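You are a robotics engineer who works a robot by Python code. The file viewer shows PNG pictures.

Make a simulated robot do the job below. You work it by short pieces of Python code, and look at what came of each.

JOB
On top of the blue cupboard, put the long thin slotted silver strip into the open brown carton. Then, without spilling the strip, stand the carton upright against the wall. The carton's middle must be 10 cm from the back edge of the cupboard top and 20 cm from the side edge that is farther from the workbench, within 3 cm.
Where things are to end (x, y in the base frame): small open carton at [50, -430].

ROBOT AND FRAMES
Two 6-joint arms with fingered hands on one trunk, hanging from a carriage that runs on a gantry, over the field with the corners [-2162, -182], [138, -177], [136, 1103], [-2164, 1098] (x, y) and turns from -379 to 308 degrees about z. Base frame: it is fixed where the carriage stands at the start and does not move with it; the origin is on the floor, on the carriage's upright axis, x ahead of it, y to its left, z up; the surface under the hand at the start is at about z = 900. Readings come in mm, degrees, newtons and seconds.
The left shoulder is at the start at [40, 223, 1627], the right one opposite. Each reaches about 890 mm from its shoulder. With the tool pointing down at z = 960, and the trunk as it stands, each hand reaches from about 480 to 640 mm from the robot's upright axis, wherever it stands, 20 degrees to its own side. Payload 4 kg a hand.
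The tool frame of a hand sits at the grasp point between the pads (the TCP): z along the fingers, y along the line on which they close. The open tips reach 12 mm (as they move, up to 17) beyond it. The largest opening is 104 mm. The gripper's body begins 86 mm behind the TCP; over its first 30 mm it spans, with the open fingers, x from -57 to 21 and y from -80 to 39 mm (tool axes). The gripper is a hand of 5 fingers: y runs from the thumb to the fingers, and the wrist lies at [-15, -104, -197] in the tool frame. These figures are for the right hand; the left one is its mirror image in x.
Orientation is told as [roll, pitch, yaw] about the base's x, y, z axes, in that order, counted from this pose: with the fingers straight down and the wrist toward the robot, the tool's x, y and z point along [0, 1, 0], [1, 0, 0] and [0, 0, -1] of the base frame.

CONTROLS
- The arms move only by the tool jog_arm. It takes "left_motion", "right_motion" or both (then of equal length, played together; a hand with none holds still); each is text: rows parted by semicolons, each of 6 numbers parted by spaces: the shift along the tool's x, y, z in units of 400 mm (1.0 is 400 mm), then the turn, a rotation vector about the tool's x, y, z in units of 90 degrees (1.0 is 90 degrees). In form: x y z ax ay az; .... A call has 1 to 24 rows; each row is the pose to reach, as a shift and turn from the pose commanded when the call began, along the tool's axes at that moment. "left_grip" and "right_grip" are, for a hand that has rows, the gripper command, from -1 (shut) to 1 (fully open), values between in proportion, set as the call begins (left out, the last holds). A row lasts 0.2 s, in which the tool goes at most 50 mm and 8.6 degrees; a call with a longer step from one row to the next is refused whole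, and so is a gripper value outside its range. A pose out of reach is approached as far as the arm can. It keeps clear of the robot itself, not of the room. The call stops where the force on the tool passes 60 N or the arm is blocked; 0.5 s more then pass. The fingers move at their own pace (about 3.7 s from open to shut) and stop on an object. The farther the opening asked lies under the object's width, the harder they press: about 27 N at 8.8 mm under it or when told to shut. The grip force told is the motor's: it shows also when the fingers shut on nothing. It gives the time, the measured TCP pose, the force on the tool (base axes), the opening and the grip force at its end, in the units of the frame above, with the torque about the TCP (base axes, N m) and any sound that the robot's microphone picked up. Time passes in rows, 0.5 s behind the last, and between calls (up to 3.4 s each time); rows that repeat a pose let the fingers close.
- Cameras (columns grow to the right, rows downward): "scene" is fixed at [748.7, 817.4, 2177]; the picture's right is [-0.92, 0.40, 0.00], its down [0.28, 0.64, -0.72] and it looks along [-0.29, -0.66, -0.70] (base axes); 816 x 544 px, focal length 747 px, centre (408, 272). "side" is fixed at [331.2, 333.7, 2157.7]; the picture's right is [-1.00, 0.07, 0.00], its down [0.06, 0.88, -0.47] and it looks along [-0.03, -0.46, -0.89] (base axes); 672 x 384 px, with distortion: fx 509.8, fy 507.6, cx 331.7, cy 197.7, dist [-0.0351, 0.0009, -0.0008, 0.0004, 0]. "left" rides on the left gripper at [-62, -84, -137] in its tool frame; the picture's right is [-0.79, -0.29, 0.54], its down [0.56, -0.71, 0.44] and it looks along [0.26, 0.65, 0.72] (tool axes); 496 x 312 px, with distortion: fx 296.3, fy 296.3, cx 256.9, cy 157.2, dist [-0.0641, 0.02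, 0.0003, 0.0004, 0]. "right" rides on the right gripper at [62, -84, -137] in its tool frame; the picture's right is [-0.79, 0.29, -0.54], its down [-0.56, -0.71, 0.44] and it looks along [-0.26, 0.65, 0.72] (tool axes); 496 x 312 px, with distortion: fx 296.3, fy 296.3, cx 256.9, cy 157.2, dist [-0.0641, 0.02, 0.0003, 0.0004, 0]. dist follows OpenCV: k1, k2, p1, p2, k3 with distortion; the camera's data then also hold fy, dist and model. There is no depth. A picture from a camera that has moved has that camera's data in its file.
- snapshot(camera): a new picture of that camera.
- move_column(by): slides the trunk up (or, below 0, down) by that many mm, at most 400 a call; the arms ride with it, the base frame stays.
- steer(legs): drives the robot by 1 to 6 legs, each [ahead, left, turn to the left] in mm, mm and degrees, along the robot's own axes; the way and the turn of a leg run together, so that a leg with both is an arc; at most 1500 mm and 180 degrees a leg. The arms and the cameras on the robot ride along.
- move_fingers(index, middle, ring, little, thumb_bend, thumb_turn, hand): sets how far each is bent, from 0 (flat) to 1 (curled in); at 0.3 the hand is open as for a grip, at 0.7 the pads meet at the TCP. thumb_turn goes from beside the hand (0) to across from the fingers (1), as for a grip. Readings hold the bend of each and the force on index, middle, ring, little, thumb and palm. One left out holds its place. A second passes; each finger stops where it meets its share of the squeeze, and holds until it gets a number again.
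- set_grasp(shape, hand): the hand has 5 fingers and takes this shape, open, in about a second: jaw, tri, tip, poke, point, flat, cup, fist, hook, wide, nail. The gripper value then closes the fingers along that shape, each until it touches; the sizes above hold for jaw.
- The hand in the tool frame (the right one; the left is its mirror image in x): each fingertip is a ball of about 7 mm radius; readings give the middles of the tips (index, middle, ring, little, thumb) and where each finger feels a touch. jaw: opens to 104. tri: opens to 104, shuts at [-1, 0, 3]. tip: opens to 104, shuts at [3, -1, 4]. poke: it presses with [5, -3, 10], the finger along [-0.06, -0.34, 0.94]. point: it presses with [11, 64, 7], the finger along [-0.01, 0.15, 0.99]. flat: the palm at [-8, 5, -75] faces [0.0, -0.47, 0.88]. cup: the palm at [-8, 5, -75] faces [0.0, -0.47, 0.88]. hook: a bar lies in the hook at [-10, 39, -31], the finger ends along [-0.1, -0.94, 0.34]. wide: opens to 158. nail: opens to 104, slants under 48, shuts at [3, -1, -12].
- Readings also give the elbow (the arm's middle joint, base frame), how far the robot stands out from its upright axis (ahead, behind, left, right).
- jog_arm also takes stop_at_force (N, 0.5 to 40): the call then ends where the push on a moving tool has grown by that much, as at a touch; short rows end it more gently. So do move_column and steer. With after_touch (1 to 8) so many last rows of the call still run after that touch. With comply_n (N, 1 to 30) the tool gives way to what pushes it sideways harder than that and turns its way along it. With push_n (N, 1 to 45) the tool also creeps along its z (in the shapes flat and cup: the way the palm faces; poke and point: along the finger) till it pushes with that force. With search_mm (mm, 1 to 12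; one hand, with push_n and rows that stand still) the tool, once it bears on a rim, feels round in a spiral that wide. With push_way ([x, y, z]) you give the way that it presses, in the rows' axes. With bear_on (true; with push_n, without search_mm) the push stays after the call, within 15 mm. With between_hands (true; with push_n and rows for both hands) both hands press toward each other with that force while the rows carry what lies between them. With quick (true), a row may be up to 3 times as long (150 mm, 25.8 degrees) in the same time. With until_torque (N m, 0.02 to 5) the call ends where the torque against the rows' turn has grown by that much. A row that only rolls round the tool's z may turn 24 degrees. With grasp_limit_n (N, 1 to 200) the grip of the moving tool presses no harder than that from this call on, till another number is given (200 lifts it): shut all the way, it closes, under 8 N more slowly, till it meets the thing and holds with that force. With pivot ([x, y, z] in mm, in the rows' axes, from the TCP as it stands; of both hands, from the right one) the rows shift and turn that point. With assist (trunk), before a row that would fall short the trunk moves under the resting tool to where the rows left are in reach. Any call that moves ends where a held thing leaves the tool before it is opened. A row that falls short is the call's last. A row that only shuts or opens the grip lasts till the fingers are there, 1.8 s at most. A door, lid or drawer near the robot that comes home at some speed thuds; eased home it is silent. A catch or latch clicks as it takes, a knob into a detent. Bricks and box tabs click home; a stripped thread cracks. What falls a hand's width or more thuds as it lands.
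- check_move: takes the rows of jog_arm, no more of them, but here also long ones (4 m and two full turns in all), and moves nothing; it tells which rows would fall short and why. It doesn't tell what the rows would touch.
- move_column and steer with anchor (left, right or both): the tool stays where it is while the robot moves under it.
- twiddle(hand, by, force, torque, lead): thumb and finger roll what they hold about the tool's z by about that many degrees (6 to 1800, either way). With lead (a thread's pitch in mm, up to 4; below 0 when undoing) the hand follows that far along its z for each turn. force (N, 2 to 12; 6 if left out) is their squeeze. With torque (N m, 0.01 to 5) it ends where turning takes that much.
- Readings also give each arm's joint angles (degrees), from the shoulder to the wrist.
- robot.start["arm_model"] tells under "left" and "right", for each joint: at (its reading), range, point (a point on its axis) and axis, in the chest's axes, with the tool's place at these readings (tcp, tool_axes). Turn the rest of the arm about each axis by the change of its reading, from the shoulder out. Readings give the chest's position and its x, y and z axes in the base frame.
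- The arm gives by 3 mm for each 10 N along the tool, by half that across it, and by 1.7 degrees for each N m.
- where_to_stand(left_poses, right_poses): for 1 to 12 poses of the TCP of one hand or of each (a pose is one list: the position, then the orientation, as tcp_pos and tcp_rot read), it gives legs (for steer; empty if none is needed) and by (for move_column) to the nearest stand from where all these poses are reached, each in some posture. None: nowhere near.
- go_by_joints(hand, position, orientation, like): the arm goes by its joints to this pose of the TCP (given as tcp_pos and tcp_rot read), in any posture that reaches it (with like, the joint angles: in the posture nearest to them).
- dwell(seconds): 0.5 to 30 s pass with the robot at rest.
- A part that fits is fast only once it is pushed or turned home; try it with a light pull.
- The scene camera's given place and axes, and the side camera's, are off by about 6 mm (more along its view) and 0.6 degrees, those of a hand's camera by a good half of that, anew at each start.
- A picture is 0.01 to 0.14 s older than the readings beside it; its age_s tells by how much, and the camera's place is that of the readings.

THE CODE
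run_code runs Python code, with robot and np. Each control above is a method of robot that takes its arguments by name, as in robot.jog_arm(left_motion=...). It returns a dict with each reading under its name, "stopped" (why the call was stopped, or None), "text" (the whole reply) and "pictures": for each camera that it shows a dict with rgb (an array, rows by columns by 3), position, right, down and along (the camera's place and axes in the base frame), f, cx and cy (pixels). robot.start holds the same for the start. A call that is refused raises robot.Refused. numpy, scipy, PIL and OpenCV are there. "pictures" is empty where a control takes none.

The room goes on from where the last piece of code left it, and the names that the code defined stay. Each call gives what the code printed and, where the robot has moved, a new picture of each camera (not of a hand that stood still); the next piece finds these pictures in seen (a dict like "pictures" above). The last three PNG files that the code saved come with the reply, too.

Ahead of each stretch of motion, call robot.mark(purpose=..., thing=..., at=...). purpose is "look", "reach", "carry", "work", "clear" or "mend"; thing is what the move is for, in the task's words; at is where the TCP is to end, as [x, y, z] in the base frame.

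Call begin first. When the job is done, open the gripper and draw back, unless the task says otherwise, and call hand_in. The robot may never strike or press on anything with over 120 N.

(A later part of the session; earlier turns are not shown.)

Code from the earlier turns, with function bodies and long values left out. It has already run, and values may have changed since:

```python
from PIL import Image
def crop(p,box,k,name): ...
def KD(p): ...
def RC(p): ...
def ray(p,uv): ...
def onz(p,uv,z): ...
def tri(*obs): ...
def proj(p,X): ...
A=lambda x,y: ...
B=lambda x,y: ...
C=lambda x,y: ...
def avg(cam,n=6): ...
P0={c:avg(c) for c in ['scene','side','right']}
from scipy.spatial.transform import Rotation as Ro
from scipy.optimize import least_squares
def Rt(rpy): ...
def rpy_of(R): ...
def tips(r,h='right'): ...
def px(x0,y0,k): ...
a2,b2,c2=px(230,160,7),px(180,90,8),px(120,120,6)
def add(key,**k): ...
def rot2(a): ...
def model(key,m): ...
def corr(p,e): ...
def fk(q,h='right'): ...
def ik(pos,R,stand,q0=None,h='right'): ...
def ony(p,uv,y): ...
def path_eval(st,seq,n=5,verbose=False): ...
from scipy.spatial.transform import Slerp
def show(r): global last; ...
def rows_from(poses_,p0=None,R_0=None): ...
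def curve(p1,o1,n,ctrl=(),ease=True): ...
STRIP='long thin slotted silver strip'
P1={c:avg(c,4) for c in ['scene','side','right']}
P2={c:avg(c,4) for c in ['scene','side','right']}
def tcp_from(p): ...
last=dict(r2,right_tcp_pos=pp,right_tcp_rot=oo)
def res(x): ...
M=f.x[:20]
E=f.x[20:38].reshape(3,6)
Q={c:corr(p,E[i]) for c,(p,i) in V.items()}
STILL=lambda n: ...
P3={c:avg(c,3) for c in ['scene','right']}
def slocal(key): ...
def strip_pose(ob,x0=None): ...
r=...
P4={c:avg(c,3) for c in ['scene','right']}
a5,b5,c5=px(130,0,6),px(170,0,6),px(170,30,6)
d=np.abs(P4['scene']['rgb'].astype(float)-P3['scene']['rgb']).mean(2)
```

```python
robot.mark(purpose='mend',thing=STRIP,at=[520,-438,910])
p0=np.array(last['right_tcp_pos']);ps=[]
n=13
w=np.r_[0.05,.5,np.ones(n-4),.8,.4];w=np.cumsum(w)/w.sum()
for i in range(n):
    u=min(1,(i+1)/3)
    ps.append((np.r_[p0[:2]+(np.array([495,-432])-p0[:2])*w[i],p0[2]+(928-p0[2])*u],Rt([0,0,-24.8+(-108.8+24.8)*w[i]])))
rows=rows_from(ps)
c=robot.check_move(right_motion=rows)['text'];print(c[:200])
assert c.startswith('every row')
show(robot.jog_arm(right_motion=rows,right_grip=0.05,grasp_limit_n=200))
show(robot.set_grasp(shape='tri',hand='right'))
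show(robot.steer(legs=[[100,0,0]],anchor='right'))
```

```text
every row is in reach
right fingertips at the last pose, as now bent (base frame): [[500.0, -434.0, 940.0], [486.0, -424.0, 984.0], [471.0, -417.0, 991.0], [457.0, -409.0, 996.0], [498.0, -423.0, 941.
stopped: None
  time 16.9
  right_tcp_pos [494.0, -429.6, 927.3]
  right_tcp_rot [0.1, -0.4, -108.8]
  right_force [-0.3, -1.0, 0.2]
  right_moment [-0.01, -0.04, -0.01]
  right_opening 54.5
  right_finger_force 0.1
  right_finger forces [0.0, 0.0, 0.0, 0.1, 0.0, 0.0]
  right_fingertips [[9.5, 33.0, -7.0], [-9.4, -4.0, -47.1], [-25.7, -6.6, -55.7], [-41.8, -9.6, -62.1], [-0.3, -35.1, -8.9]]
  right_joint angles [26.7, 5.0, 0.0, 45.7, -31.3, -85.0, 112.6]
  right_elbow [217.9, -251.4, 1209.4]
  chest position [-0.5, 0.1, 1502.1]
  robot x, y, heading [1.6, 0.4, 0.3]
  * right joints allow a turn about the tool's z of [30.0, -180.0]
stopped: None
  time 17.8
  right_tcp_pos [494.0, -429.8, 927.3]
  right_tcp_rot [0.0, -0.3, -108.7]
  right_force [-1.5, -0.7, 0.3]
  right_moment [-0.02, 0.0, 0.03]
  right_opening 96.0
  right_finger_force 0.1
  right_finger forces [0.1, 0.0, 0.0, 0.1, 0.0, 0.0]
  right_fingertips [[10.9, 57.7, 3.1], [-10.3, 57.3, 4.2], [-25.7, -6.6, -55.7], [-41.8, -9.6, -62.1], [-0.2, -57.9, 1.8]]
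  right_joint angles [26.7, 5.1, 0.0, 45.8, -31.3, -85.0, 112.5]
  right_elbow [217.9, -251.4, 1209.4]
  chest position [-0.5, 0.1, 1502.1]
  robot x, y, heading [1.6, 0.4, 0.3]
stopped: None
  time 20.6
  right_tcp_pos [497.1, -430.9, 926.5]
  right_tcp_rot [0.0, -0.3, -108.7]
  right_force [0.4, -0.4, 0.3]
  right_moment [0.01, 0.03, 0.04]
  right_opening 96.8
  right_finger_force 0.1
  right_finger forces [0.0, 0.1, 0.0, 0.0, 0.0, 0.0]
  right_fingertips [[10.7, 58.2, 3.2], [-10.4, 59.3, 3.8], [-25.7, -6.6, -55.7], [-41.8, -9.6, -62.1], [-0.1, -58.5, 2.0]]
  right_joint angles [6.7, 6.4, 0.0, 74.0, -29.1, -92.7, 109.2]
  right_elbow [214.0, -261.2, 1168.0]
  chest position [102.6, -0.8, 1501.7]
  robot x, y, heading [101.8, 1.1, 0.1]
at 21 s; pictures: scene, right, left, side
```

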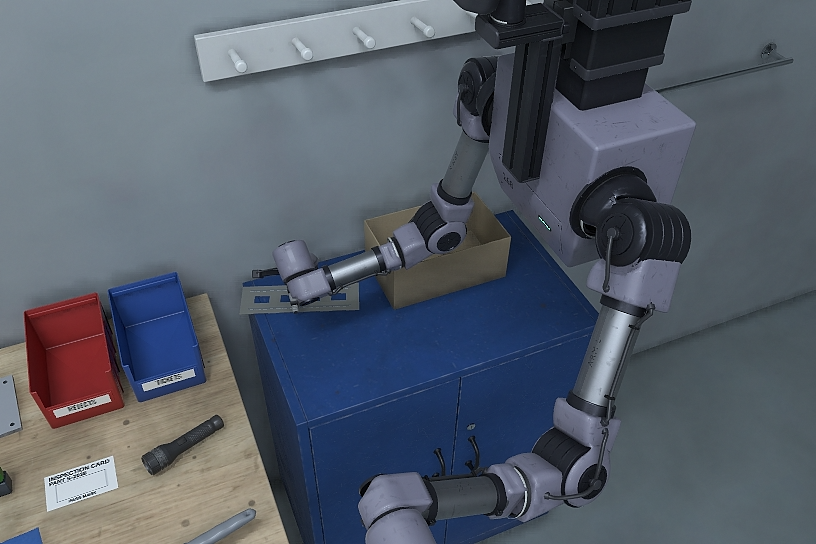

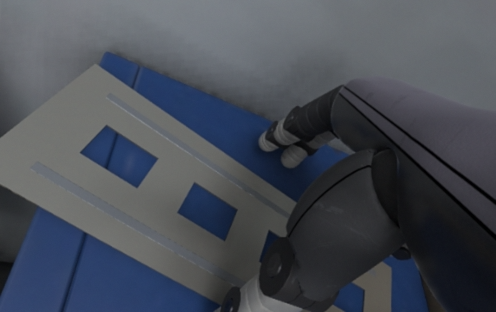

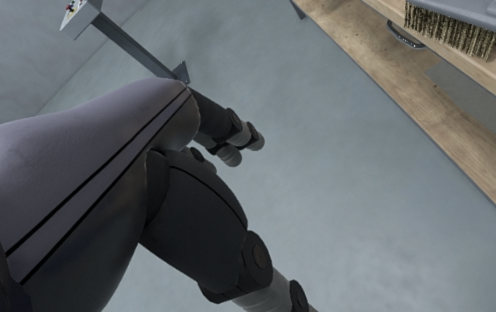

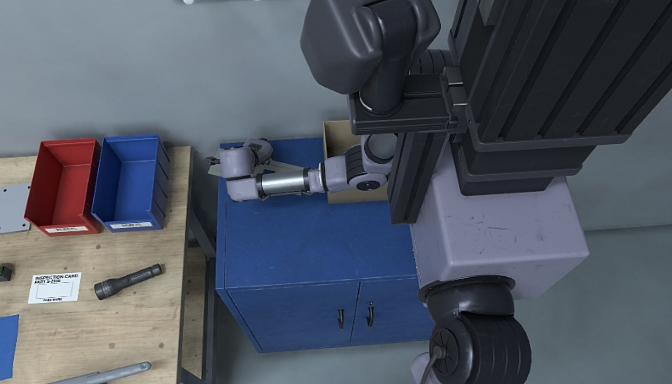

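```python
robot.mark(purpose='reach',thing=STRIP,at=[516,-437.5,910])
Rg=Rt([0,0,-108.8])@Ro.from_euler('x',-1.0,degrees=True).as_matrix()
show(robot.jog_arm(right_motion=rows_from(curve([516.2,-437.5,915],rpy_of(Rg),8)),right_grip=0.08))
r=show(robot.jog_arm(right_motion=STILL(6),push_n=8))
print(tips(last))
P5={c:avg(c,3) for c in ['scene','right']}
crop(P5['right'],(0,0,400,312),4,'c.png')
```

```text
stopped: None
  time 23.4
  right_tcp_pos [515.9, -436.7, 916.3]
  right_tcp_rot [0.0, -0.9, -108.8]
  right_force [0.0, 0.5, -0.3]
  right_moment [-0.03, 0.02, -0.03]
  right_opening 55.1
  right_finger_force 0.0
  right_finger forces [0.0, 0.0, 0.1, 0.0, 0.0, 0.1]
  right_fingertips [[9.2, 34.6, 3.6], [-9.8, 34.8, 4.0], [-24.9, -7.0, -55.1], [-41.8, -9.3, -60.6], [-0.1, -36.0, 3.2]]
  right_joint angles [10.9, 6.6, 0.0, 66.3, -29.5, -89.6, 110.4]
  right_elbow [238.0, -260.4, 1172.8]
  chest position [102.3, -0.8, 1501.7]
  robot x, y, heading [101.6, 1.1, 0.1]
  * right joints allow a turn about the tool's z of [70.0, -260.0]
stopped: None
  time 24.9
  right_tcp_pos [516.9, -437.4, 914.1]
  right_tcp_rot [0.3, -0.3, -108.6]
  right_force [-2.9, 0.0, 9.2]
  right_moment [0.34, -0.13, 0.07]
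  right_opening 57.2
  right_finger_force 0.0
  right_finger forces [0.1, 0.1, 0.0, 0.0, 9.1, 0.0]
  right_fingertips [[9.2, 34.6, 3.6], [-9.8, 34.8, 4.0], [-24.9, -7.0, -55.1], [-41.8, -9.3, -60.6], [-1.1, -36.5, 3.0]]
  right_joint angles [10.9, 6.8, 0.0, 66.1, -29.0, -89.0, 110.4]
  right_elbow [233.4, -262.6, 1171.0]
  chest position [102.3, -1.1, 1501.8]
  robot x, y, heading [101.6, 1.1, 0.1]
  * left_mean force [0.02, 0.07, -0.21]
  * right_mean force [-1.32, 0.03, 7.18]
  * right_touch [None, None, None, None, [2.7, -40.8, 11.8]]
  * right joints allow a turn about the tool's z of [70.0, -240.0]
[[ 514.6 -473.2  910.7]
 [ 496.5 -467.3  910.2]
 [ 495.4 -422.5  969. ]
 [ 480.1 -414.9  974.4]
 [ 527.5 -402.5  910.9]]
at 25 s; pictures: scene, right, side, c.png
```

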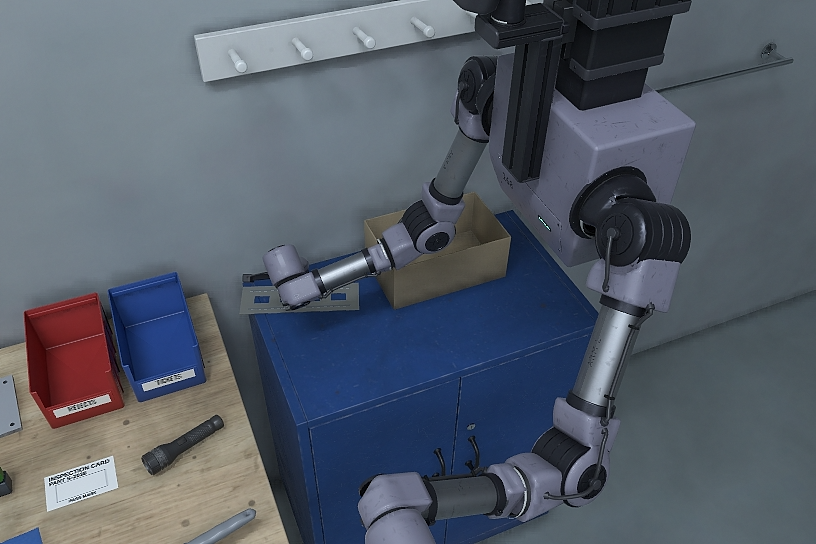

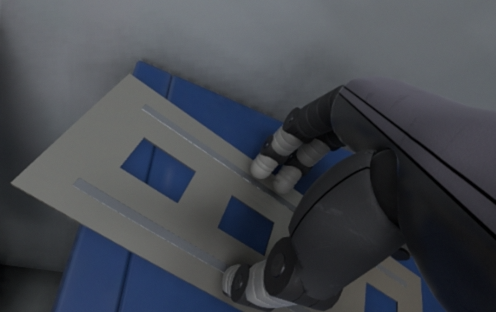

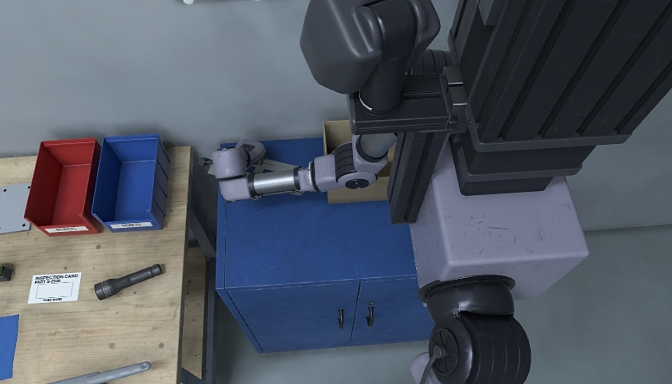

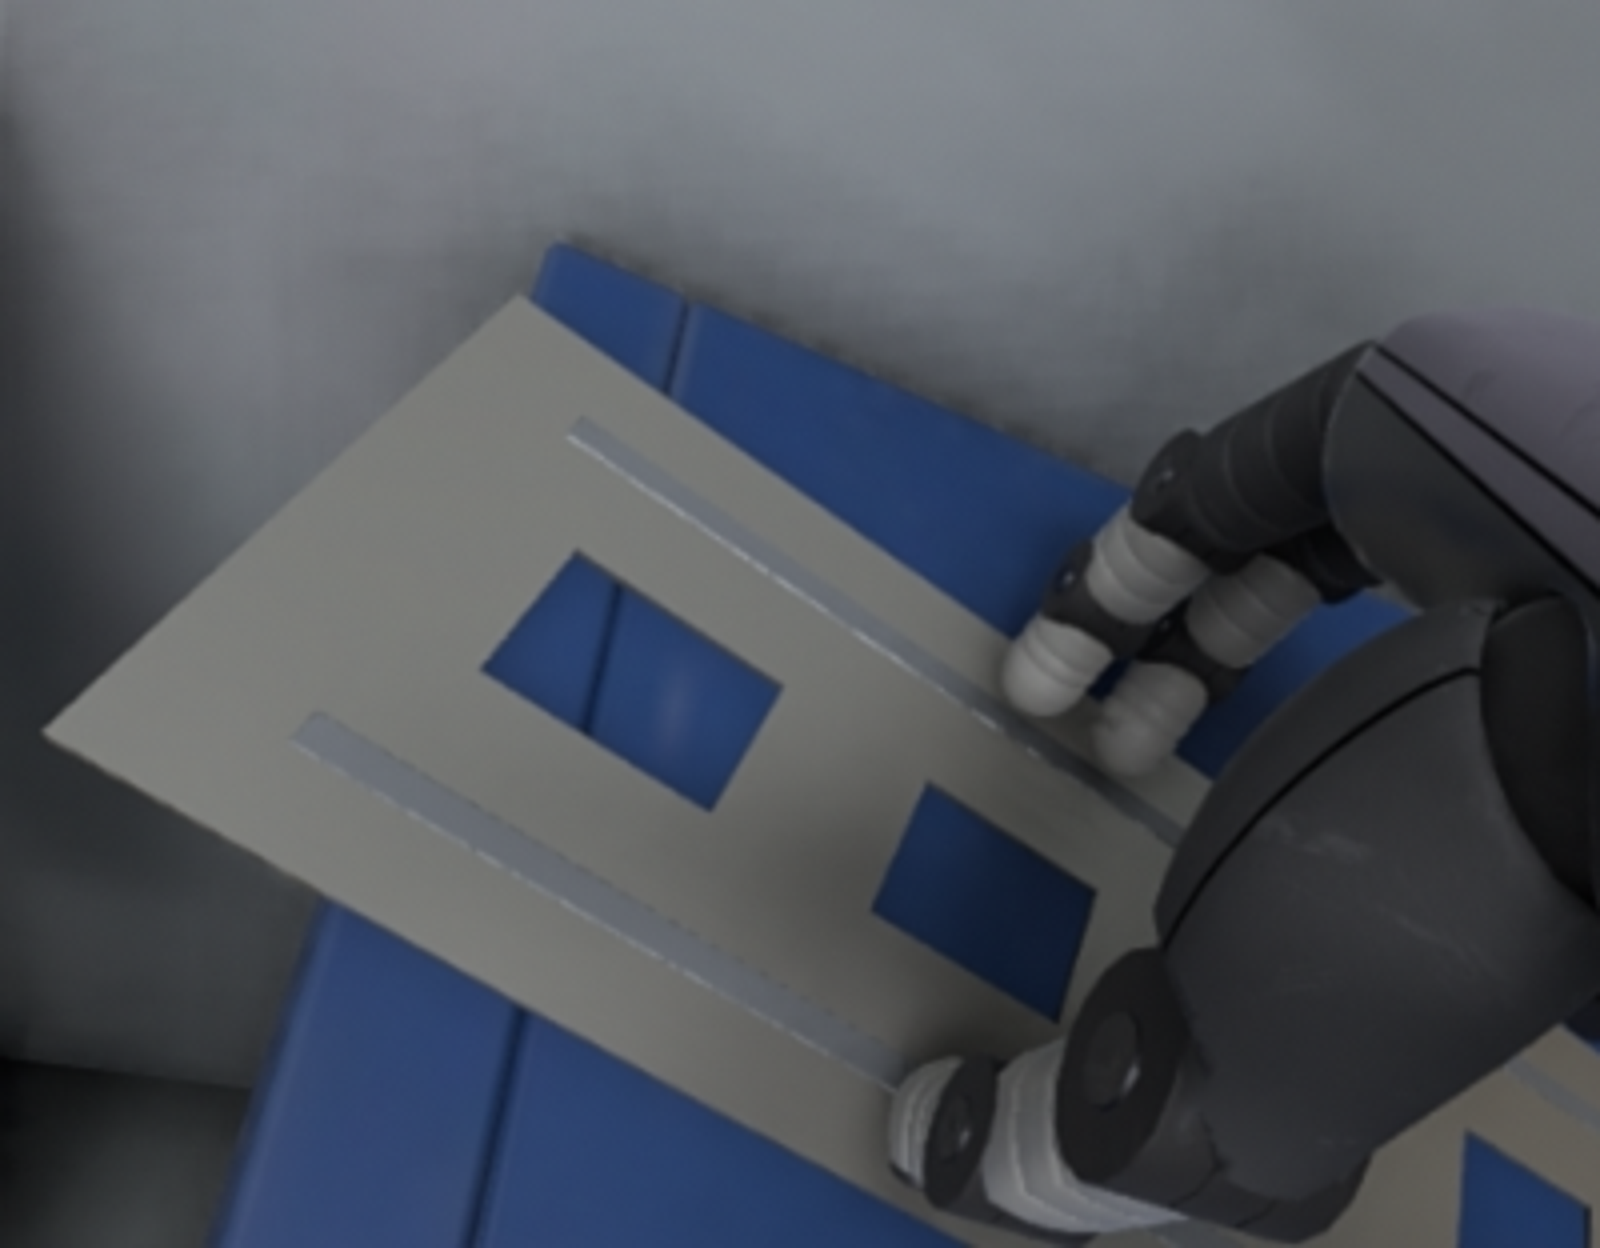

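```python
robot.mark(purpose='work',thing=STRIP,at=[573,-420,913])
r=show(robot.jog_arm(right_motion='; '.join(['0 0 0.001 %.4f 0 0'%(0.8/90)]+['0 0 0.002 %.4f 0 0'%(1.5/90)]*2),push_n=10))
ff=r['right_finger forces']
if ff[0]+ff[1]>2 and ff[4]>2:
    p0=np.array(last['right_tcp_pos']);Rb=Ro.from_euler('z',19.2,degrees=True).as_matrix()@Rt(last['right_tcp_rot'])
    r=show(robot.jog_arm(right_motion=rows_from(curve(p0+[56.5,17.5,0],rpy_of(Rb),12)),push_n=10))
P5={c:avg(c,3) for c in ['scene','right','side']}
crop(P5['right'],(0,0,400,312),4,'c.png')
```

```text
stopped: None
  time 26.1
  right_tcp_pos [516.8, -437.9, 914.0]
  right_tcp_rot [0.4, 0.3, -109.0]
  right_force [-0.6, 0.1, 8.7]
  right_moment [-0.01, 0.06, -0.02]
  right_opening 57.5
  right_finger_force 0.0
  right_finger forces [0.2, 5.5, 0.0, 0.1, 3.1, 0.0]
  right_fingertips [[9.2, 34.6, 3.6], [-9.8, 34.8, 4.0], [-24.9, -7.0, -55.1], [-41.8, -9.3, -60.6], [1.8, -35.7, 4.2]]
  right_joint angles [10.8, 7.1, 0.0, 66.5, -28.0, -89.1, 110.5]
  right_elbow [235.6, -267.0, 1172.6]
  chest position [102.5, -1.2, 1501.8]
  robot x, y, heading [101.6, 1.0, 0.1]
  * right_touch [None, [-10.9, 33.6, 11.7], None, None, [4.7, -40.0, 12.1]]
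  * right joints allow a turn about the tool's z of [70.0, -230.0]
stopped: None
  time 29.0
  right_tcp_pos [571.9, -421.6, 913.9]
  right_tcp_rot [0.2, -0.2, -89.8]
  right_force [-2.1, 0.0, 9.6]
  right_moment [-0.32, 0.14, -0.06]
  right_opening 55.1
  right_finger_force 0.0
  right_finger forces [0.0, 9.4, 0.0, 0.0, 0.0, 0.1]
  right_fingertips [[9.2, 34.6, 3.6], [-9.7, 33.3, 4.2], [-24.9, -7.0, -55.1], [-41.8, -9.3, -60.6], [-0.6, -36.4, 3.1]]
  right_joint angles [14.7, 4.9, 0.0, 60.9, -33.4, -77.1, 96.9]
  right_elbow [258.3, -250.4, 1174.3]
  chest position [102.3, -1.2, 1501.7]
  robot x, y, heading [101.6, 1.1, 0.1]
  * right_touch [None, [-10.3, 32.7, 11.3], None, None, None]
  * right joints allow a turn about the tool's z of [50.0, -170.0]
at 29 s; pictures: scene, right, side, c.png
```

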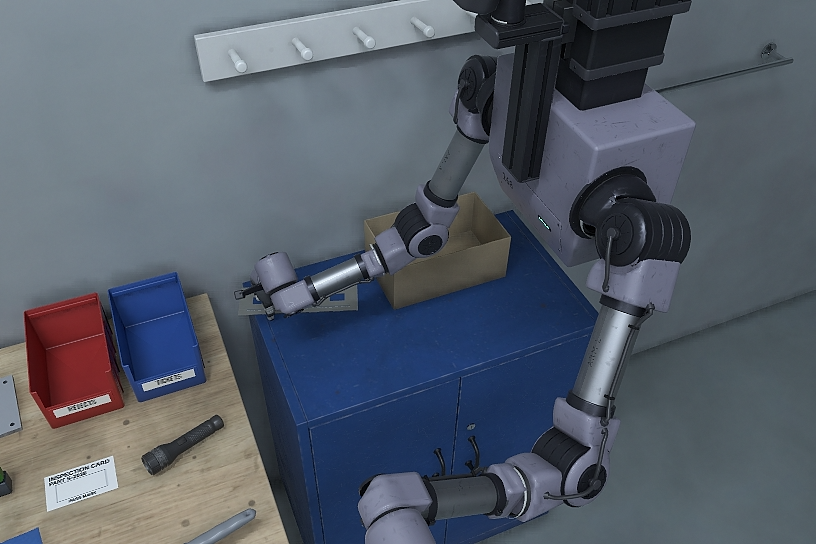

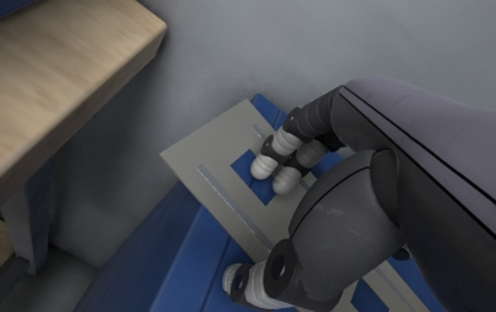

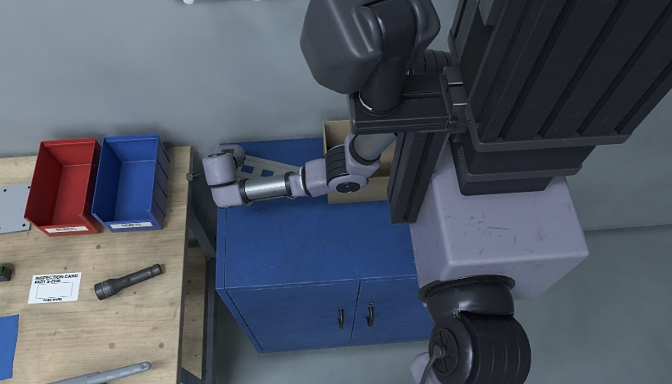

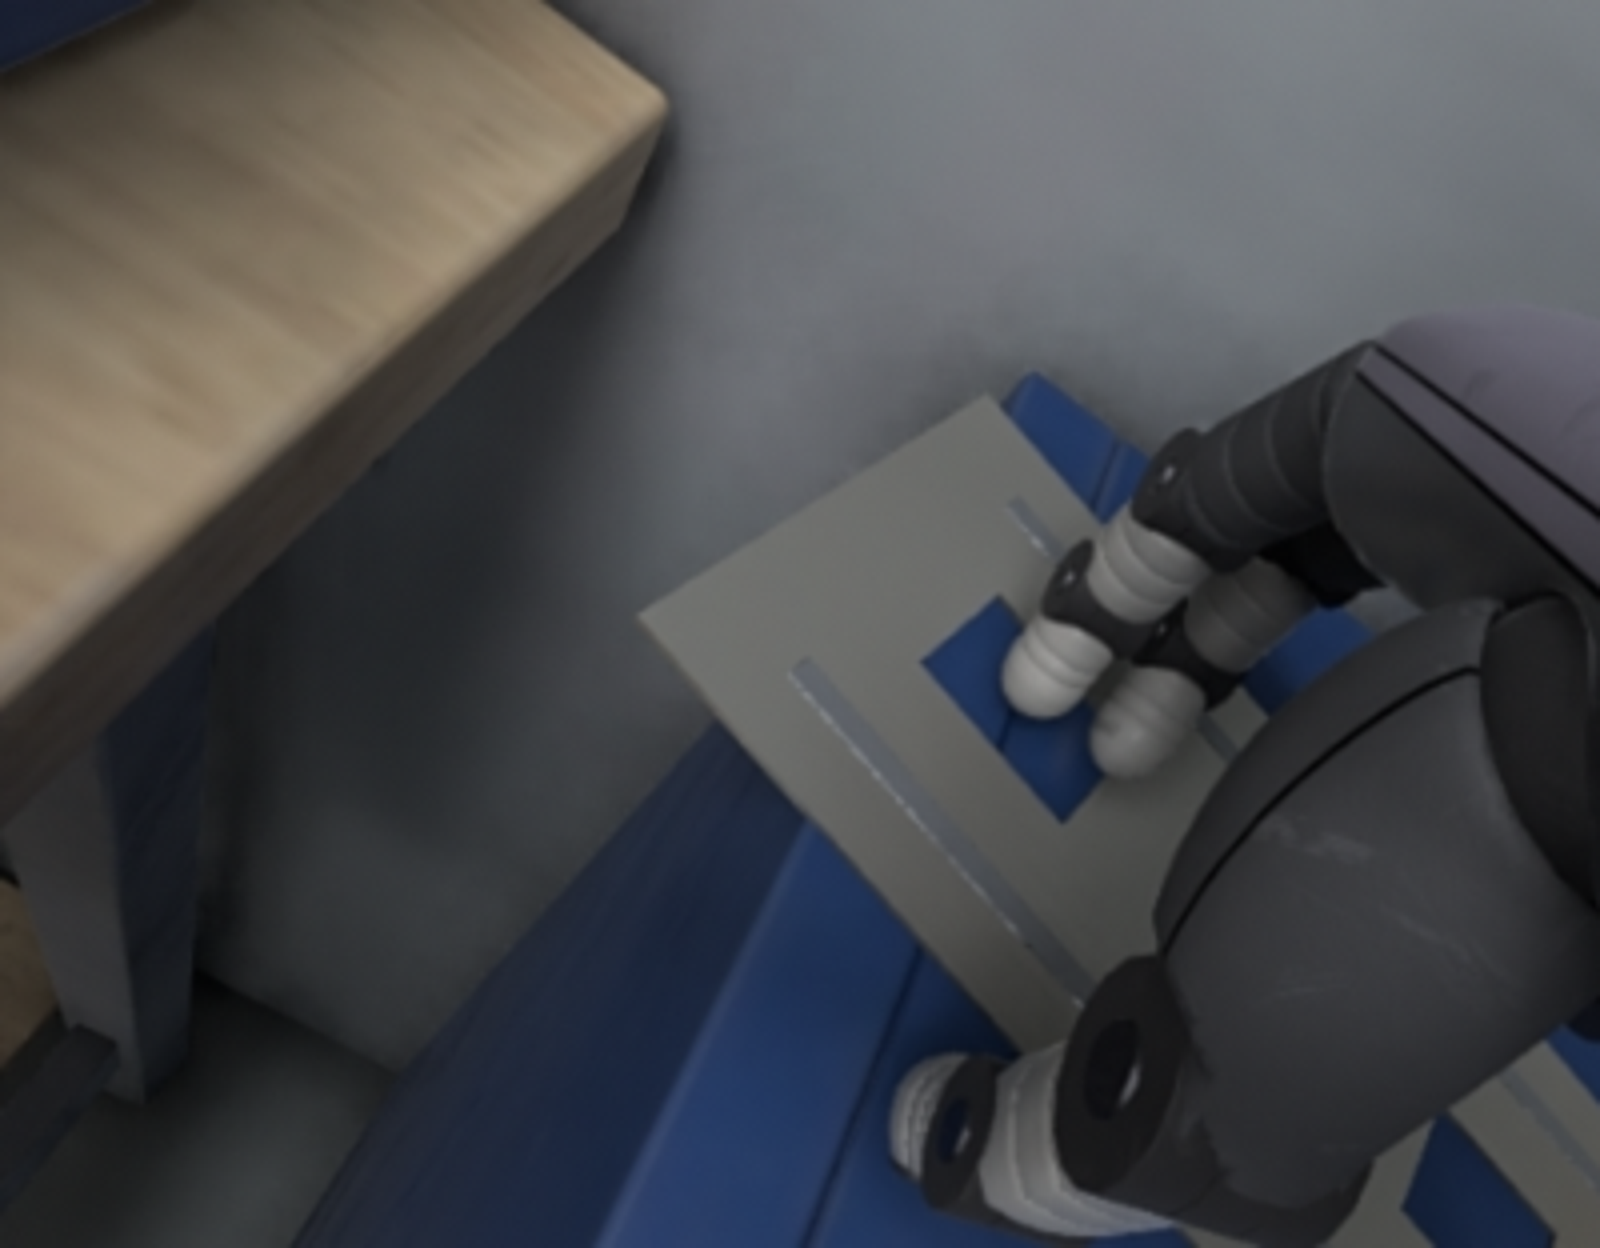

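```python
c6=px(0,0,4);q5=corr(P5['right'],E[2])
ob=[(q5,k,c6(*uv)) for k,uv in {('st',1,1):(637,614),('st',1,-1):(988,393),('win',3,1,1):(920,661),('win',3,1,-1):(999,594),('win',3,-1,1):(1063,825)}.items()]
def strip_flat(ob,x0):
    def r(x): return np.ravel([proj(p,np.r_[x[:2]+rot2(x[3])@slocal(k)[:2],x[2]])[0]-uv for p,k,uv in ob])
    f=least_squares(r,x0);return f.x,abs(f.fun).max()
print(strip_flat(ob,[490,-428,900,-19]))
robot.mark(purpose='mend',thing=STRIP,at=[565,-345,890])
p0=np.array(last['right_tcp_pos'])
show(robot.jog_arm(right_motion=rows_from(curve([565,-345,921],[0,0,-110],7,ctrl=[p0+[0,0,14]]))))
r=show(robot.set_grasp(shape='flat',hand='right'))
print(r['right_bend']);print(tips(last))
```

```text
(array([ 492.5, -425.7,  901.7,  -18.6]), np.float64(0.8348129825134833))
stopped: None
  time 30.9
  right_tcp_pos [563.6, -342.4, 915.5]
  right_tcp_rot [-0.4, 0.5, -109.7]
  right_force [-0.6, -0.1, -0.1]
  right_moment [0.03, -0.02, 0.01]
  right_opening 55.9
  right_finger_force 0.1
  right_finger forces [0.0, 0.1, 0.0, 0.1, 0.0, 0.0]
  right_fingertips [[9.2, 34.6, 3.6], [-10.0, 34.5, 4.2], [-24.9, -7.0, -55.1], [-41.8, -9.3, -60.6], [-0.6, -36.4, 3.1]]
  right_joint angles [19.4, -3.4, 0.0, 56.0, -36.7, -90.9, 115.7]
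  right_elbow [283.9, -203.4, 1187.7]
  chest position [102.2, -0.8, 1501.7]
  robot x, y, heading [101.6, 1.1, 0.1]
  * right joints allow a turn about the tool's z of [60.0, -240.0]
stopped: None
  time 31.8
  right_tcp_pos [563.7, -342.7, 915.6]
  right_tcp_rot [-0.5, 0.5, -109.7]
  right_force [-0.2, 0.0, 0.0]
  right_moment [0.01, 0.0, 0.02]
  right_opening 96.0
  right_finger_force 0.1
  right_finger forces [0.0, 0.1, 0.0, 0.0, 0.0, 0.0]
  right_fingertips [[15.8, 91.6, -19.7], [-9.6, 103.9, -17.0], [-34.8, 89.4, -15.9], [-55.9, 65.7, -27.8], [44.2, 54.6, -46.1]]
  right_joint angles [19.4, -3.4, 0.0, 56.0, -36.7, -90.9, 115.6]
  right_elbow [285.5, -203.4, 1184.5]
  chest position [102.2, -0.9, 1501.7]
  robot x, y, heading [101.6, 1.1, 0.1]
[0.04, 0.02, 0.07, 0.15, 0.34, 0.04]
[[ 547.8 -434.5  934.4]
 [ 519.7 -437.5  931.8]
 [ 500.9 -415.3  931. ]
 [ 489.1 -386.   943.3]
 [ 587.2 -409.5  960.8]]
at 32 s; pictures: scene, right, side
```

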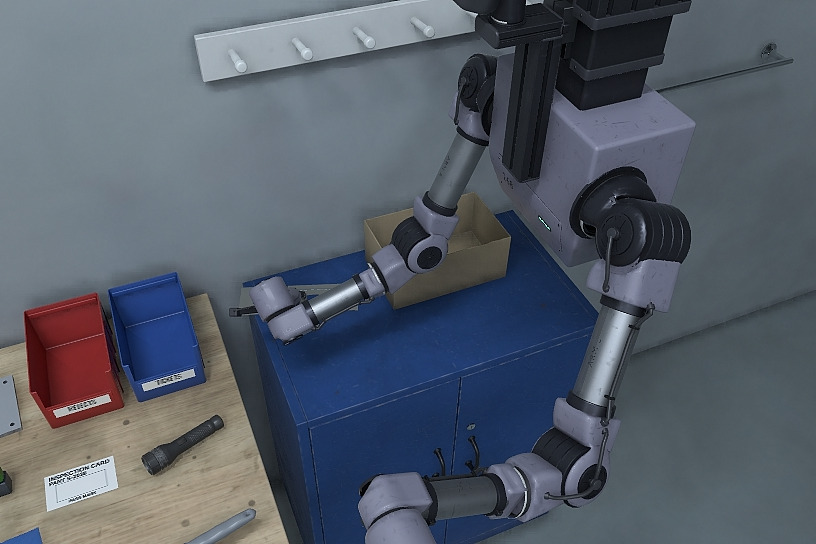

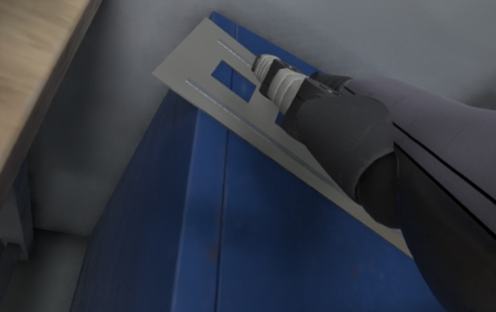

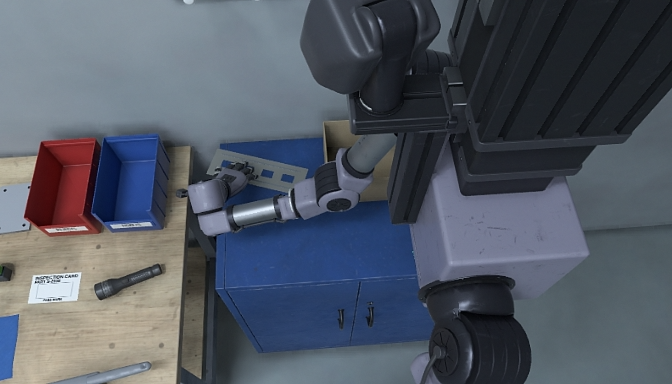

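```python
ft=np.array(last['right_fingertips'])[:3].copy();ft[1,2]+=0.3
nz=np.cross(ft[1]-ft[0],ft[2]-ft[0]);nz*=np.sign(nz[2])/np.linalg.norm(nz)
ax=np.cross(nz,[0,0,1]);Rl=Ro.from_rotvec(ax/np.linalg.norm(ax)*np.arcsin(np.linalg.norm(ax))).as_matrix()
Rg=Rt([0,0,-110])@Rl;mid=(ft[0]+ft[2])/2
tgt=np.r_[np.array([491,-427])+rot2(-18.6)@[28,-20],912.5]
g=tgt-Rg@mid;print(g,rpy_of(Rg))
robot.mark(purpose='reach',thing=STRIP,at=[float(v) for v in g-[0,0,3]])
show(robot.jog_arm(right_motion=rows_from(curve(g,rpy_of(Rg),5))))
print(tips(last))
dn=[float(v) for v in Rt(last['right_tcp_rot']).T@[0,0,-1]]
r=show(robot.jog_arm(right_motion=STILL(5),push_n=6,push_way=dn))
print(tips(last))
```

```text
[ 548.8 -374.2  886.7] [  -4.5   -4.6 -109.8]
stopped: None
  time 33.3
  right_tcp_pos [549.2, -374.3, 888.8]
  right_tcp_rot [-4.3, -4.6, -109.8]
  right_force [-0.2, 0.2, 0.2]
  right_moment [-0.02, 0.02, 0.02]
  right_opening 0.0
  right_finger_force 0.1
  right_finger forces [0.1, 0.0, 0.1, 0.0, 0.1, 0.0]
  right_fingertips [[15.1, 95.7, -25.3], [-9.6, 106.7, -19.0], [-36.0, 97.8, -24.1], [-58.9, 74.5, -36.3], [40.4, 57.4, -47.3]]
  right_joint angles [23.1, -1.1, 0.0, 42.6, -37.9, -87.6, 118.4]
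  right_elbow [307.6, -217.1, 1198.7]
  chest position [102.2, -0.8, 1501.7]
  robot x, y, heading [101.6, 1.1, 0.1]
  * right joints allow a turn about the tool's z of [20.0, -200.0]
[[ 533.5 -468.   920.5]
 [ 506.  -470.1  917. ]
 [ 484.8 -452.5  923.3]
 [ 472.4 -422.1  935.3]
 [ 572.3 -439.6  937.4]]
stopped: None
  time 34.6
  right_tcp_pos [549.8, -373.2, 877.4]
  right_tcp_rot [-4.3, -4.9, -109.9]
  right_force [0.0, 1.2, 1.9]
  right_moment [-0.23, 0.09, -0.03]
  right_opening 0.0
  right_finger_force 0.1
  right_finger forces [0.1, 1.8, 0.0, 0.0, 0.1, 0.0]
  right_fingertips [[15.1, 95.7, -25.3], [-9.9, 107.5, -21.0], [-36.0, 97.8, -24.1], [-58.9, 74.5, -36.3], [40.4, 57.4, -47.3]]
  right_joint angles [24.6, -1.1, 0.0, 37.8, -38.2, -85.2, 120.6]
  right_elbow [311.4, -217.7, 1200.1]
  chest position [102.4, -0.8, 1501.8]
  robot x, y, heading [101.6, 1.1, 0.1]
  * left_mean force [0.03, 0.08, -0.11]
  * right_mean force [-0.09, -0.15, 0.19]
  * right_touch [None, [-10.2, 107.4, -14.1], None, None, None]
  * right joints allow a turn about the tool's z of [20.0, -200.0]
[[ 534.  -466.7  909.6]
 [ 506.2 -469.3  908.2]
 [ 485.4 -451.1  912.4]
 [ 473.  -420.7  924.2]
 [ 572.8 -438.4  926.3]]
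at 35 s; pictures: scene, right, side
```

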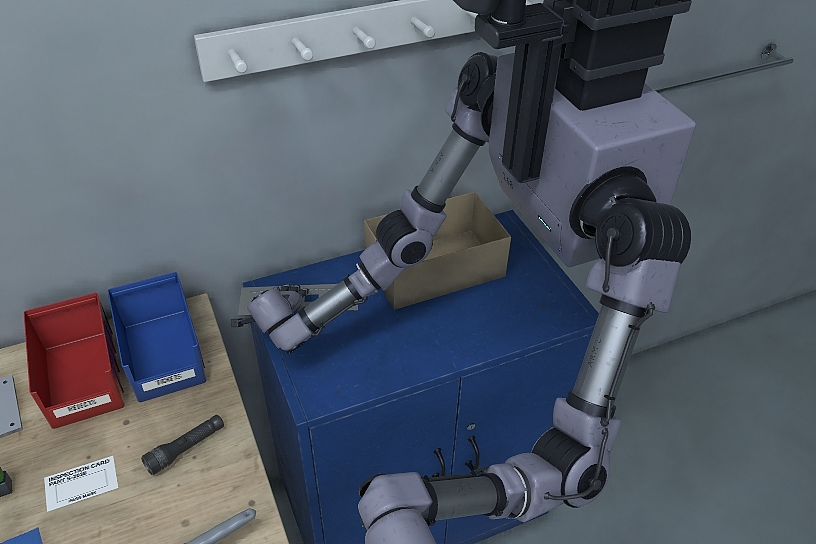

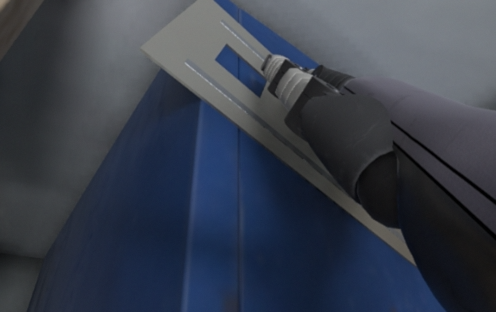

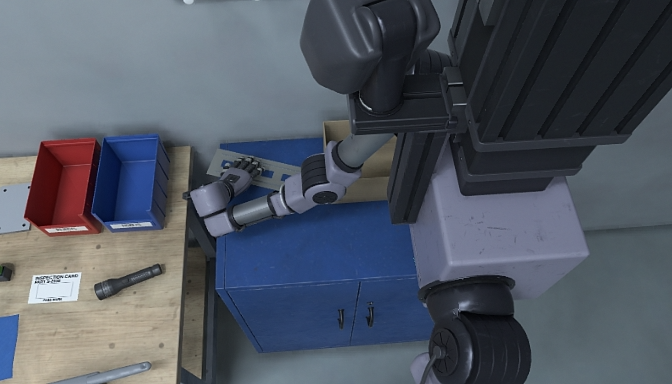

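```python
def about(piv_tool,piv1,R1,n,ease=True):
    p0=np.array(last['right_tcp_pos']);Ra=Rt(last['right_tcp_rot']);c0=p0+Ra@piv_tool
    sl=Slerp([0,1],Ro.from_matrix([Ra,R1]));out=[]
    for i in range(1,n+1):
        t=i/n
        if ease:t=t*t*(3-2*t)
        R=sl(t).as_matrix();out.append((c0+(np.array(piv1)-c0)*t-R@piv_tool,R))
    return out
robot.mark(purpose='work',thing=STRIP,at=[575,-330,877])
ft=np.array(last['right_fingertips']);mid=(ft[0]+ft[2])/2;T=tips(last);c0=(T[0]+T[2])/2
d=T[0]-T[2];dh=d*[1,1,0];ax=np.cross(d,dh)/np.linalg.norm(d)/np.linalg.norm(dh)
R1=Ro.from_rotvec(ax).as_matrix()@Rt(last['right_tcp_rot'])
dn=[float(v) for v in Rt(last['right_tcp_rot']).T@[0,0,-1]]
r=show(robot.jog_arm(right_motion=rows_from(about(mid,c0-[0,0,1],R1,6,False)),push_n=7,push_way=dn))
print(tips(last))
if r['right_force'][2]>4:
    ft=np.array(last['right_fingertips']);mid=(ft[0]+ft[2])/2;T=tips(last);c0=(T[0]+T[2])/2
    loc=rot2(18.6)@(c0[:2]-[491,-427]);c1_=np.r_[np.array([531,-402])+rot2(0.4)@loc,c0[2]];print(loc,c1_-c0)
    R1=Ro.from_euler('z',19,degrees=True).as_matrix()@Rt(last['right_tcp_rot'])
    dn=[float(v) for v in Rt(last['right_tcp_rot']).T@[0,0,-1]]
    r=show(robot.jog_arm(right_motion=rows_from(about(mid,c1_,R1,12)),push_n=7,push_way=dn))
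    print(tips(last))
P6={c:avg(c,3) for c in ['scene','right','side']}
crop(P6['right'],(50,0,450,312),4,'c.png');crop(P6['side'],(160,110,340,230),7,'b.png')
```

```text
stopped: None
  time 36.3
  right_tcp_pos [550.7, -376.3, 874.6]
  right_tcp_rot [-1.4, -5.6, -110.3]
  right_force [-1.0, 1.5, 7.3]
  right_moment [-0.69, 0.26, -0.13]
  right_opening 0.0
  right_finger_force 0.1
  right_finger forces [1.5, 5.7, 0.0, 0.0, 0.0, 0.0]
  right_fingertips [[15.2, 95.6, -24.0], [-9.8, 108.0, -20.7], [-36.0, 97.8, -24.1], [-58.9, 74.5, -36.3], [40.4, 57.4, -47.3]]
  right_joint angles [23.5, -1.4, 0.0, 38.4, -40.2, -83.7, 123.4]
  right_elbow [306.0, -214.1, 1200.0]
  chest position [102.3, -1.0, 1501.8]
  robot x, y, heading [101.6, 1.1, 0.1]
  * right_touch [[15.1, 95.2, -18.4], [-9.5, 107.2, -15.9], None, None, None]
  * right joints allow a turn about the tool's z of [20.0, -200.0]
[[ 533.3 -468.8  907.4]
 [ 505.4 -472.   906. ]
 [ 484.6 -453.   909. ]
 [ 471.9 -422.3  919.4]
 [ 571.4 -440.1  926.3]]
[ 27.8 -26.4] [50.1 32.7  0. ]
stopped: None
  time 39.1
  right_tcp_pos [572.1, -335.4, 876.8]
  right_tcp_rot [-0.5, -5.9, -91.8]
  right_force [-1.7, -0.3, 5.8]
  right_moment [-0.67, 0.08, -0.15]
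  right_opening 0.0
  right_finger_force 0.0
  right_finger forces [0.0, 6.6, 0.0, 0.0, 0.0, 0.1]
  right_fingertips [[15.2, 95.6, -24.0], [-10.2, 105.4, -18.5], [-36.0, 97.8, -24.1], [-58.9, 74.5, -36.3], [40.4, 57.4, -47.3]]
  right_joint angles [18.2, -5.5, 0.0, 45.4, -50.0, -75.4, 112.2]
  right_elbow [277.2, -191.8, 1186.8]
  chest position [102.4, -1.2, 1501.7]
  robot x, y, heading [101.6, 1.1, 0.1]
  * right_touch [None, [-9.5, 105.2, -14.4], None, None, None]
  * right joints allow a turn about the tool's z of [30.0, -190.0]
[[ 584.6 -428.5  910.4]
 [ 558.8 -438.   906.1]
 [ 533.4 -429.   911.1]
 [ 511.3 -403.8  921.1]
 [ 611.2 -388.9  929.4]]
at 39 s; pictures: scene, right, side, c.png, b.png
```

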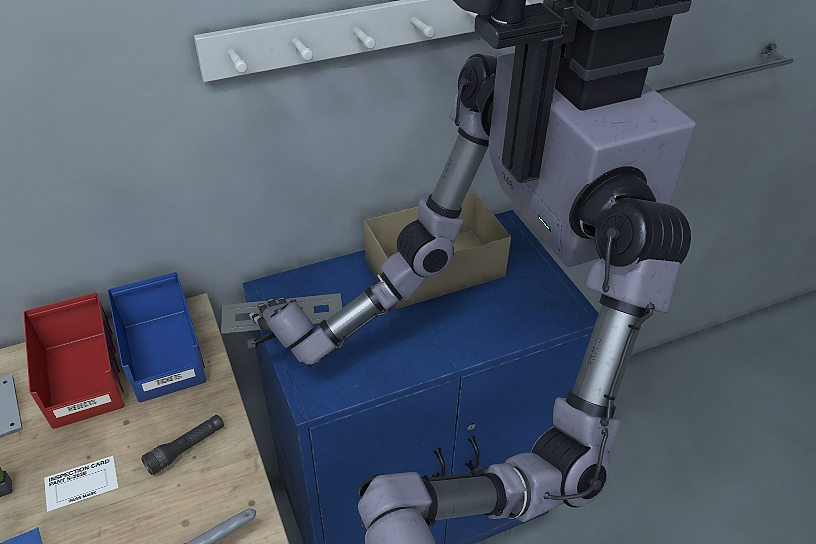

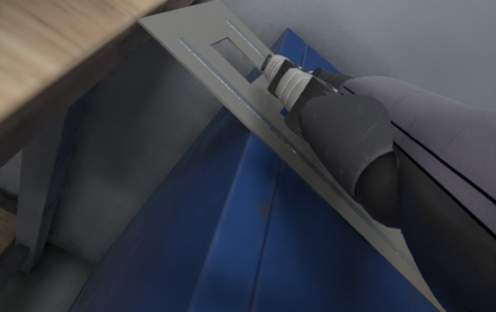

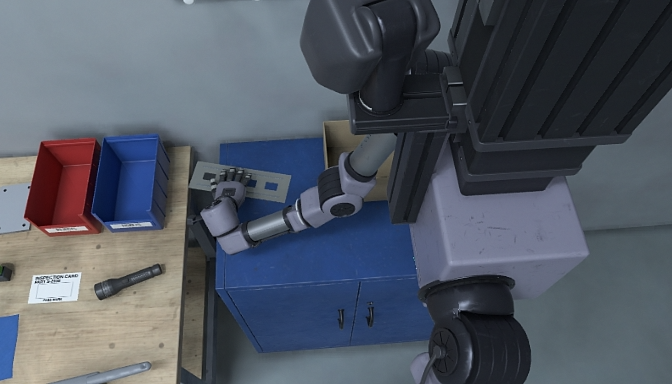

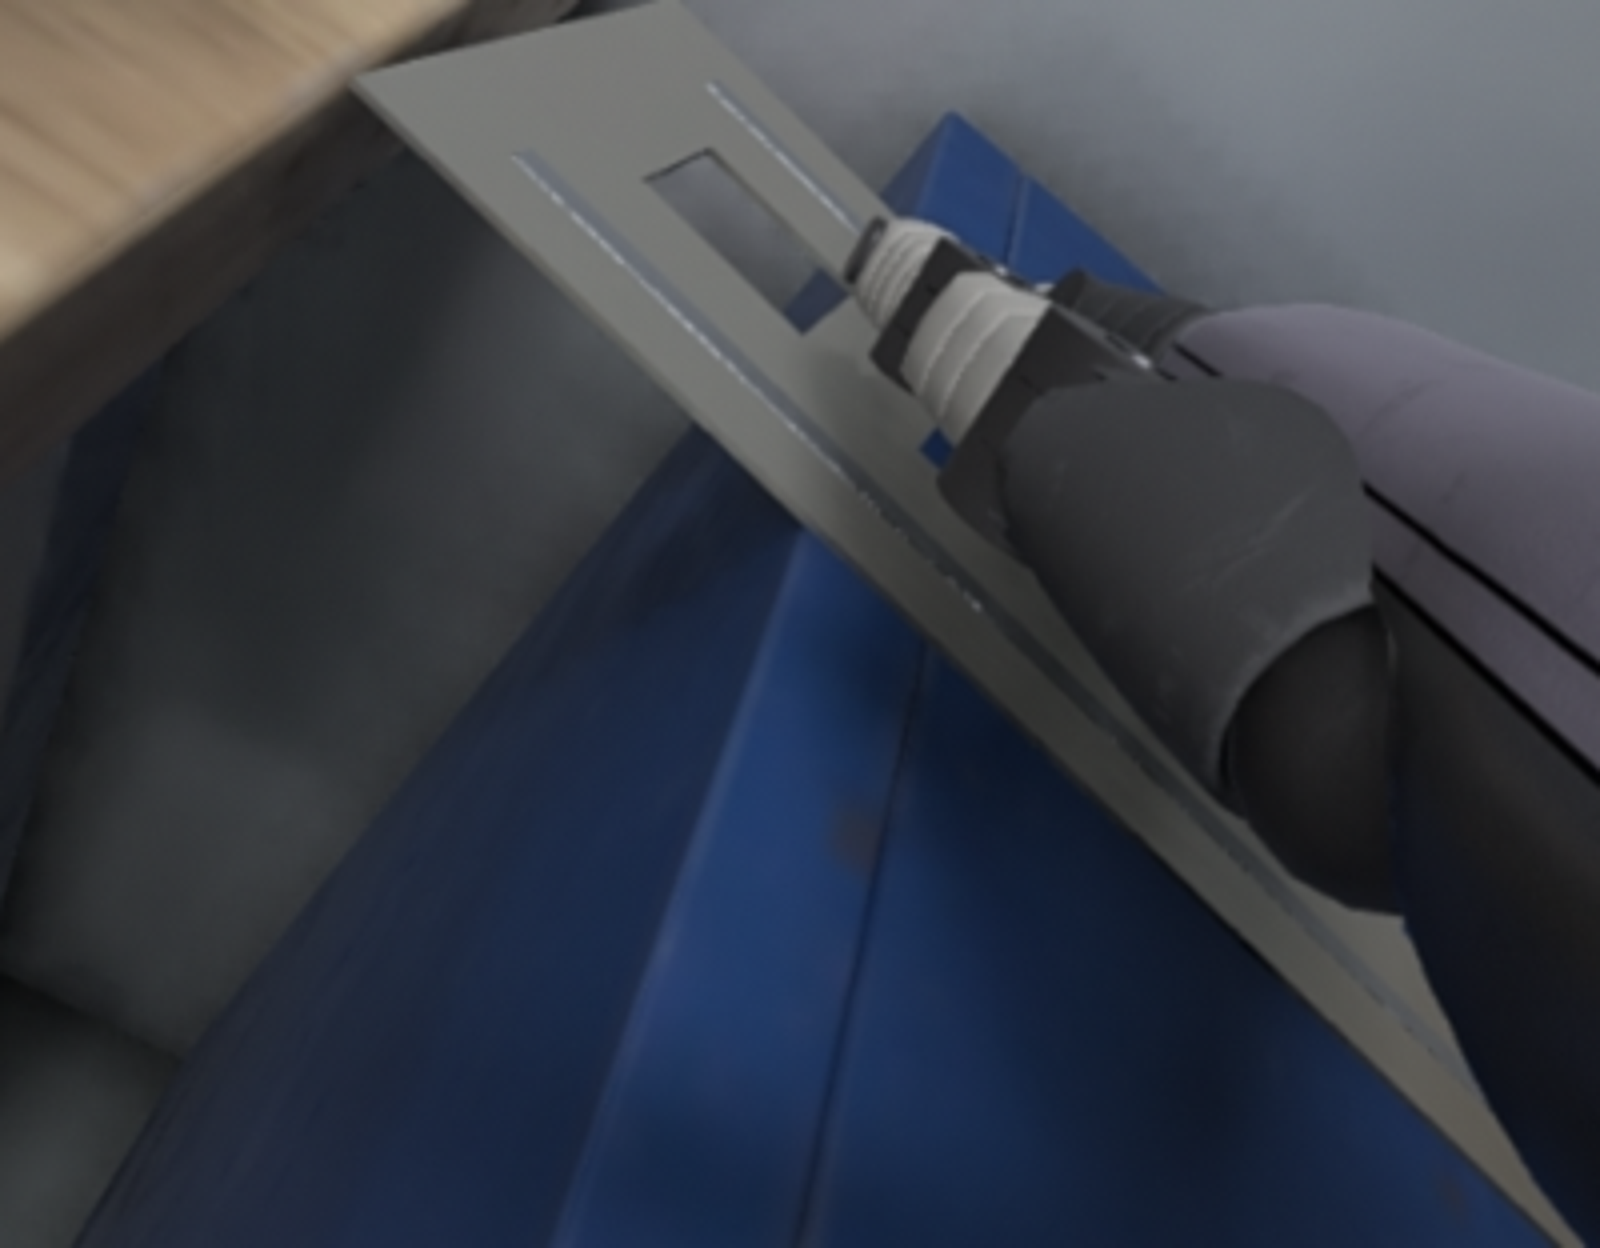

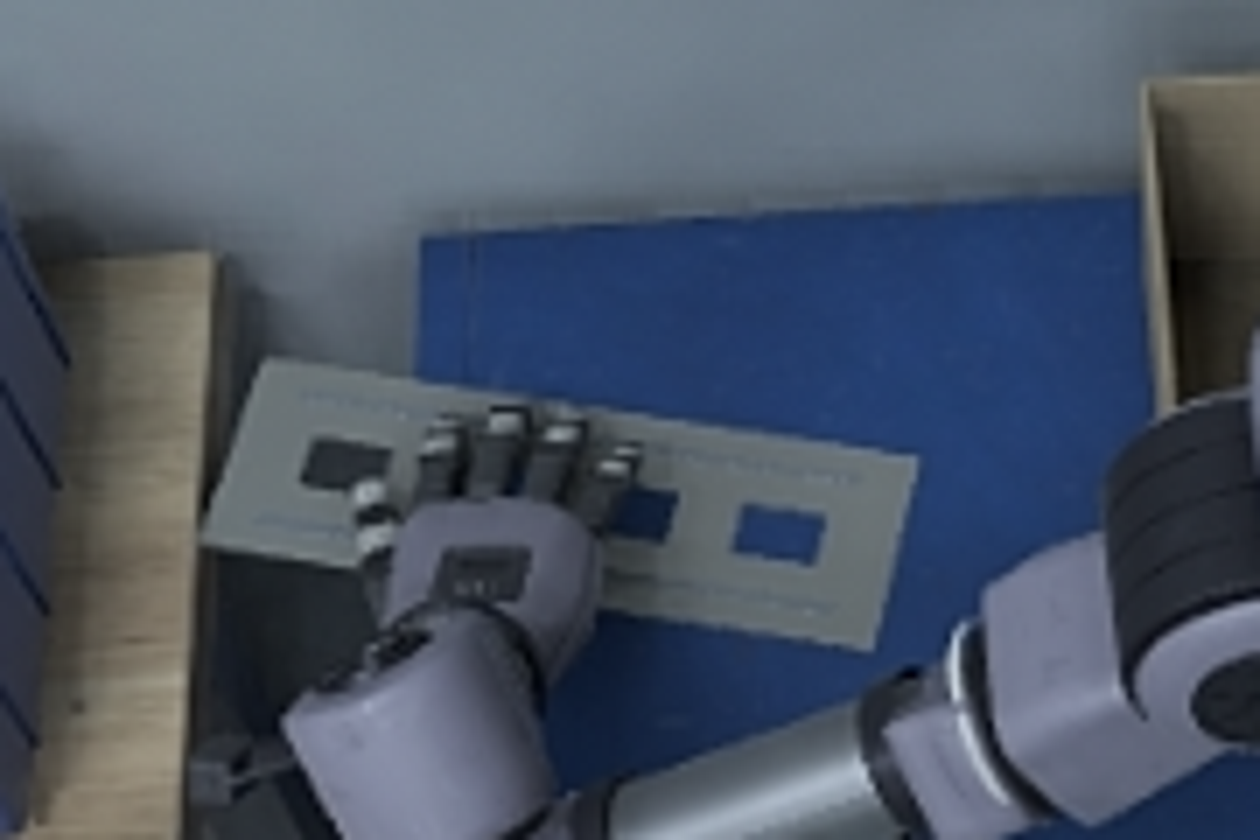

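```python
c7=px(50,0,4);b7=px(160,110,7);q6=corr(P6['right'],E[2])
obh=[(q6,k,c7(*uv)) for k,uv in {('st',1,1):(353,78),('win',3,1,1):(642,178),('win',3,1,-1):(711,146),('win',3,-1,1):(803,336),('win',2,1,1):(918,446)}.items()]
obs_=[(Q['side'],k,b7(*uv)) for k,uv in {('st',1,1):(199,543),('st',1,-1):(268,356),('st',-1,-1):(919,458),('st',-1,1):(874,652)}.items()]
print(strip_flat(obh,[540,-400,900,-12]),strip_flat(obs_,[540,-400,900,-12]));S,e=strip_flat(obh+obs_,[540,-400,900,-12]);print(S,e)
print('cup edge',[onz(q6,c7(*u),899.2) for u in [(803,530),(553,1240),(950,113)]])
for sg in (88,92,96):
    yaw=S[3]-90;g=np.r_[S[:2]+rot2(S[3])@[sg,0],902];R=Rt([0,0,yaw])
    print(sg,g,'middle',g+R@[-10.3,59,4],'cam',g+R@[62,-84,-137],ik(g,R,(102,-1,1502,0),last['right_joint angles'])[:2])
```

```text
(array([ 542. , -397.2,  901.1,  -13. ]), np.float64(1.088948060831811)) (array([ 542.2, -400.8,  893.2,  -14.1]), np.float64(0.25646115418840054))
[ 542.  -396.5  900.9  -13.6] 1.0925887106974699
cup edge [array([ 603.9, -363.6,  899.2]), array([ 603.3, -265.9,  899.2]), array([ 605.3, -525.6,  899.2])]
88 [ 627.6 -417.1  902. ] middle [ 603.7 -472.1  898. ] cam [ 707.6 -350.  1039. ] (array([ 35.5,   3.4,   0. ,  25.7, -35.1, -73.1, 115.5]), np.float64(4.773998920360353e-13))
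92 [ 631.5 -418.1  902. ] middle [ 607.6 -473.   898. ] cam [ 711.5 -351.  1039. ] (array([ 37.2,   3.5,   0. ,  22.5, -35.4, -71.8, 116.3]), np.float64(2.2774929261656424e-12))
96 [ 635.4 -419.   902. ] middle [ 611.5 -473.9  898. ] cam [ 715.4 -351.9 1039. ] (array([ 39.3,   3.5,   0. ,  18.6, -35.8, -70.2, 117.4]), np.float64(5.343753038561293e-13))
at 39 s; pictures: none, as the robot has not moved
```

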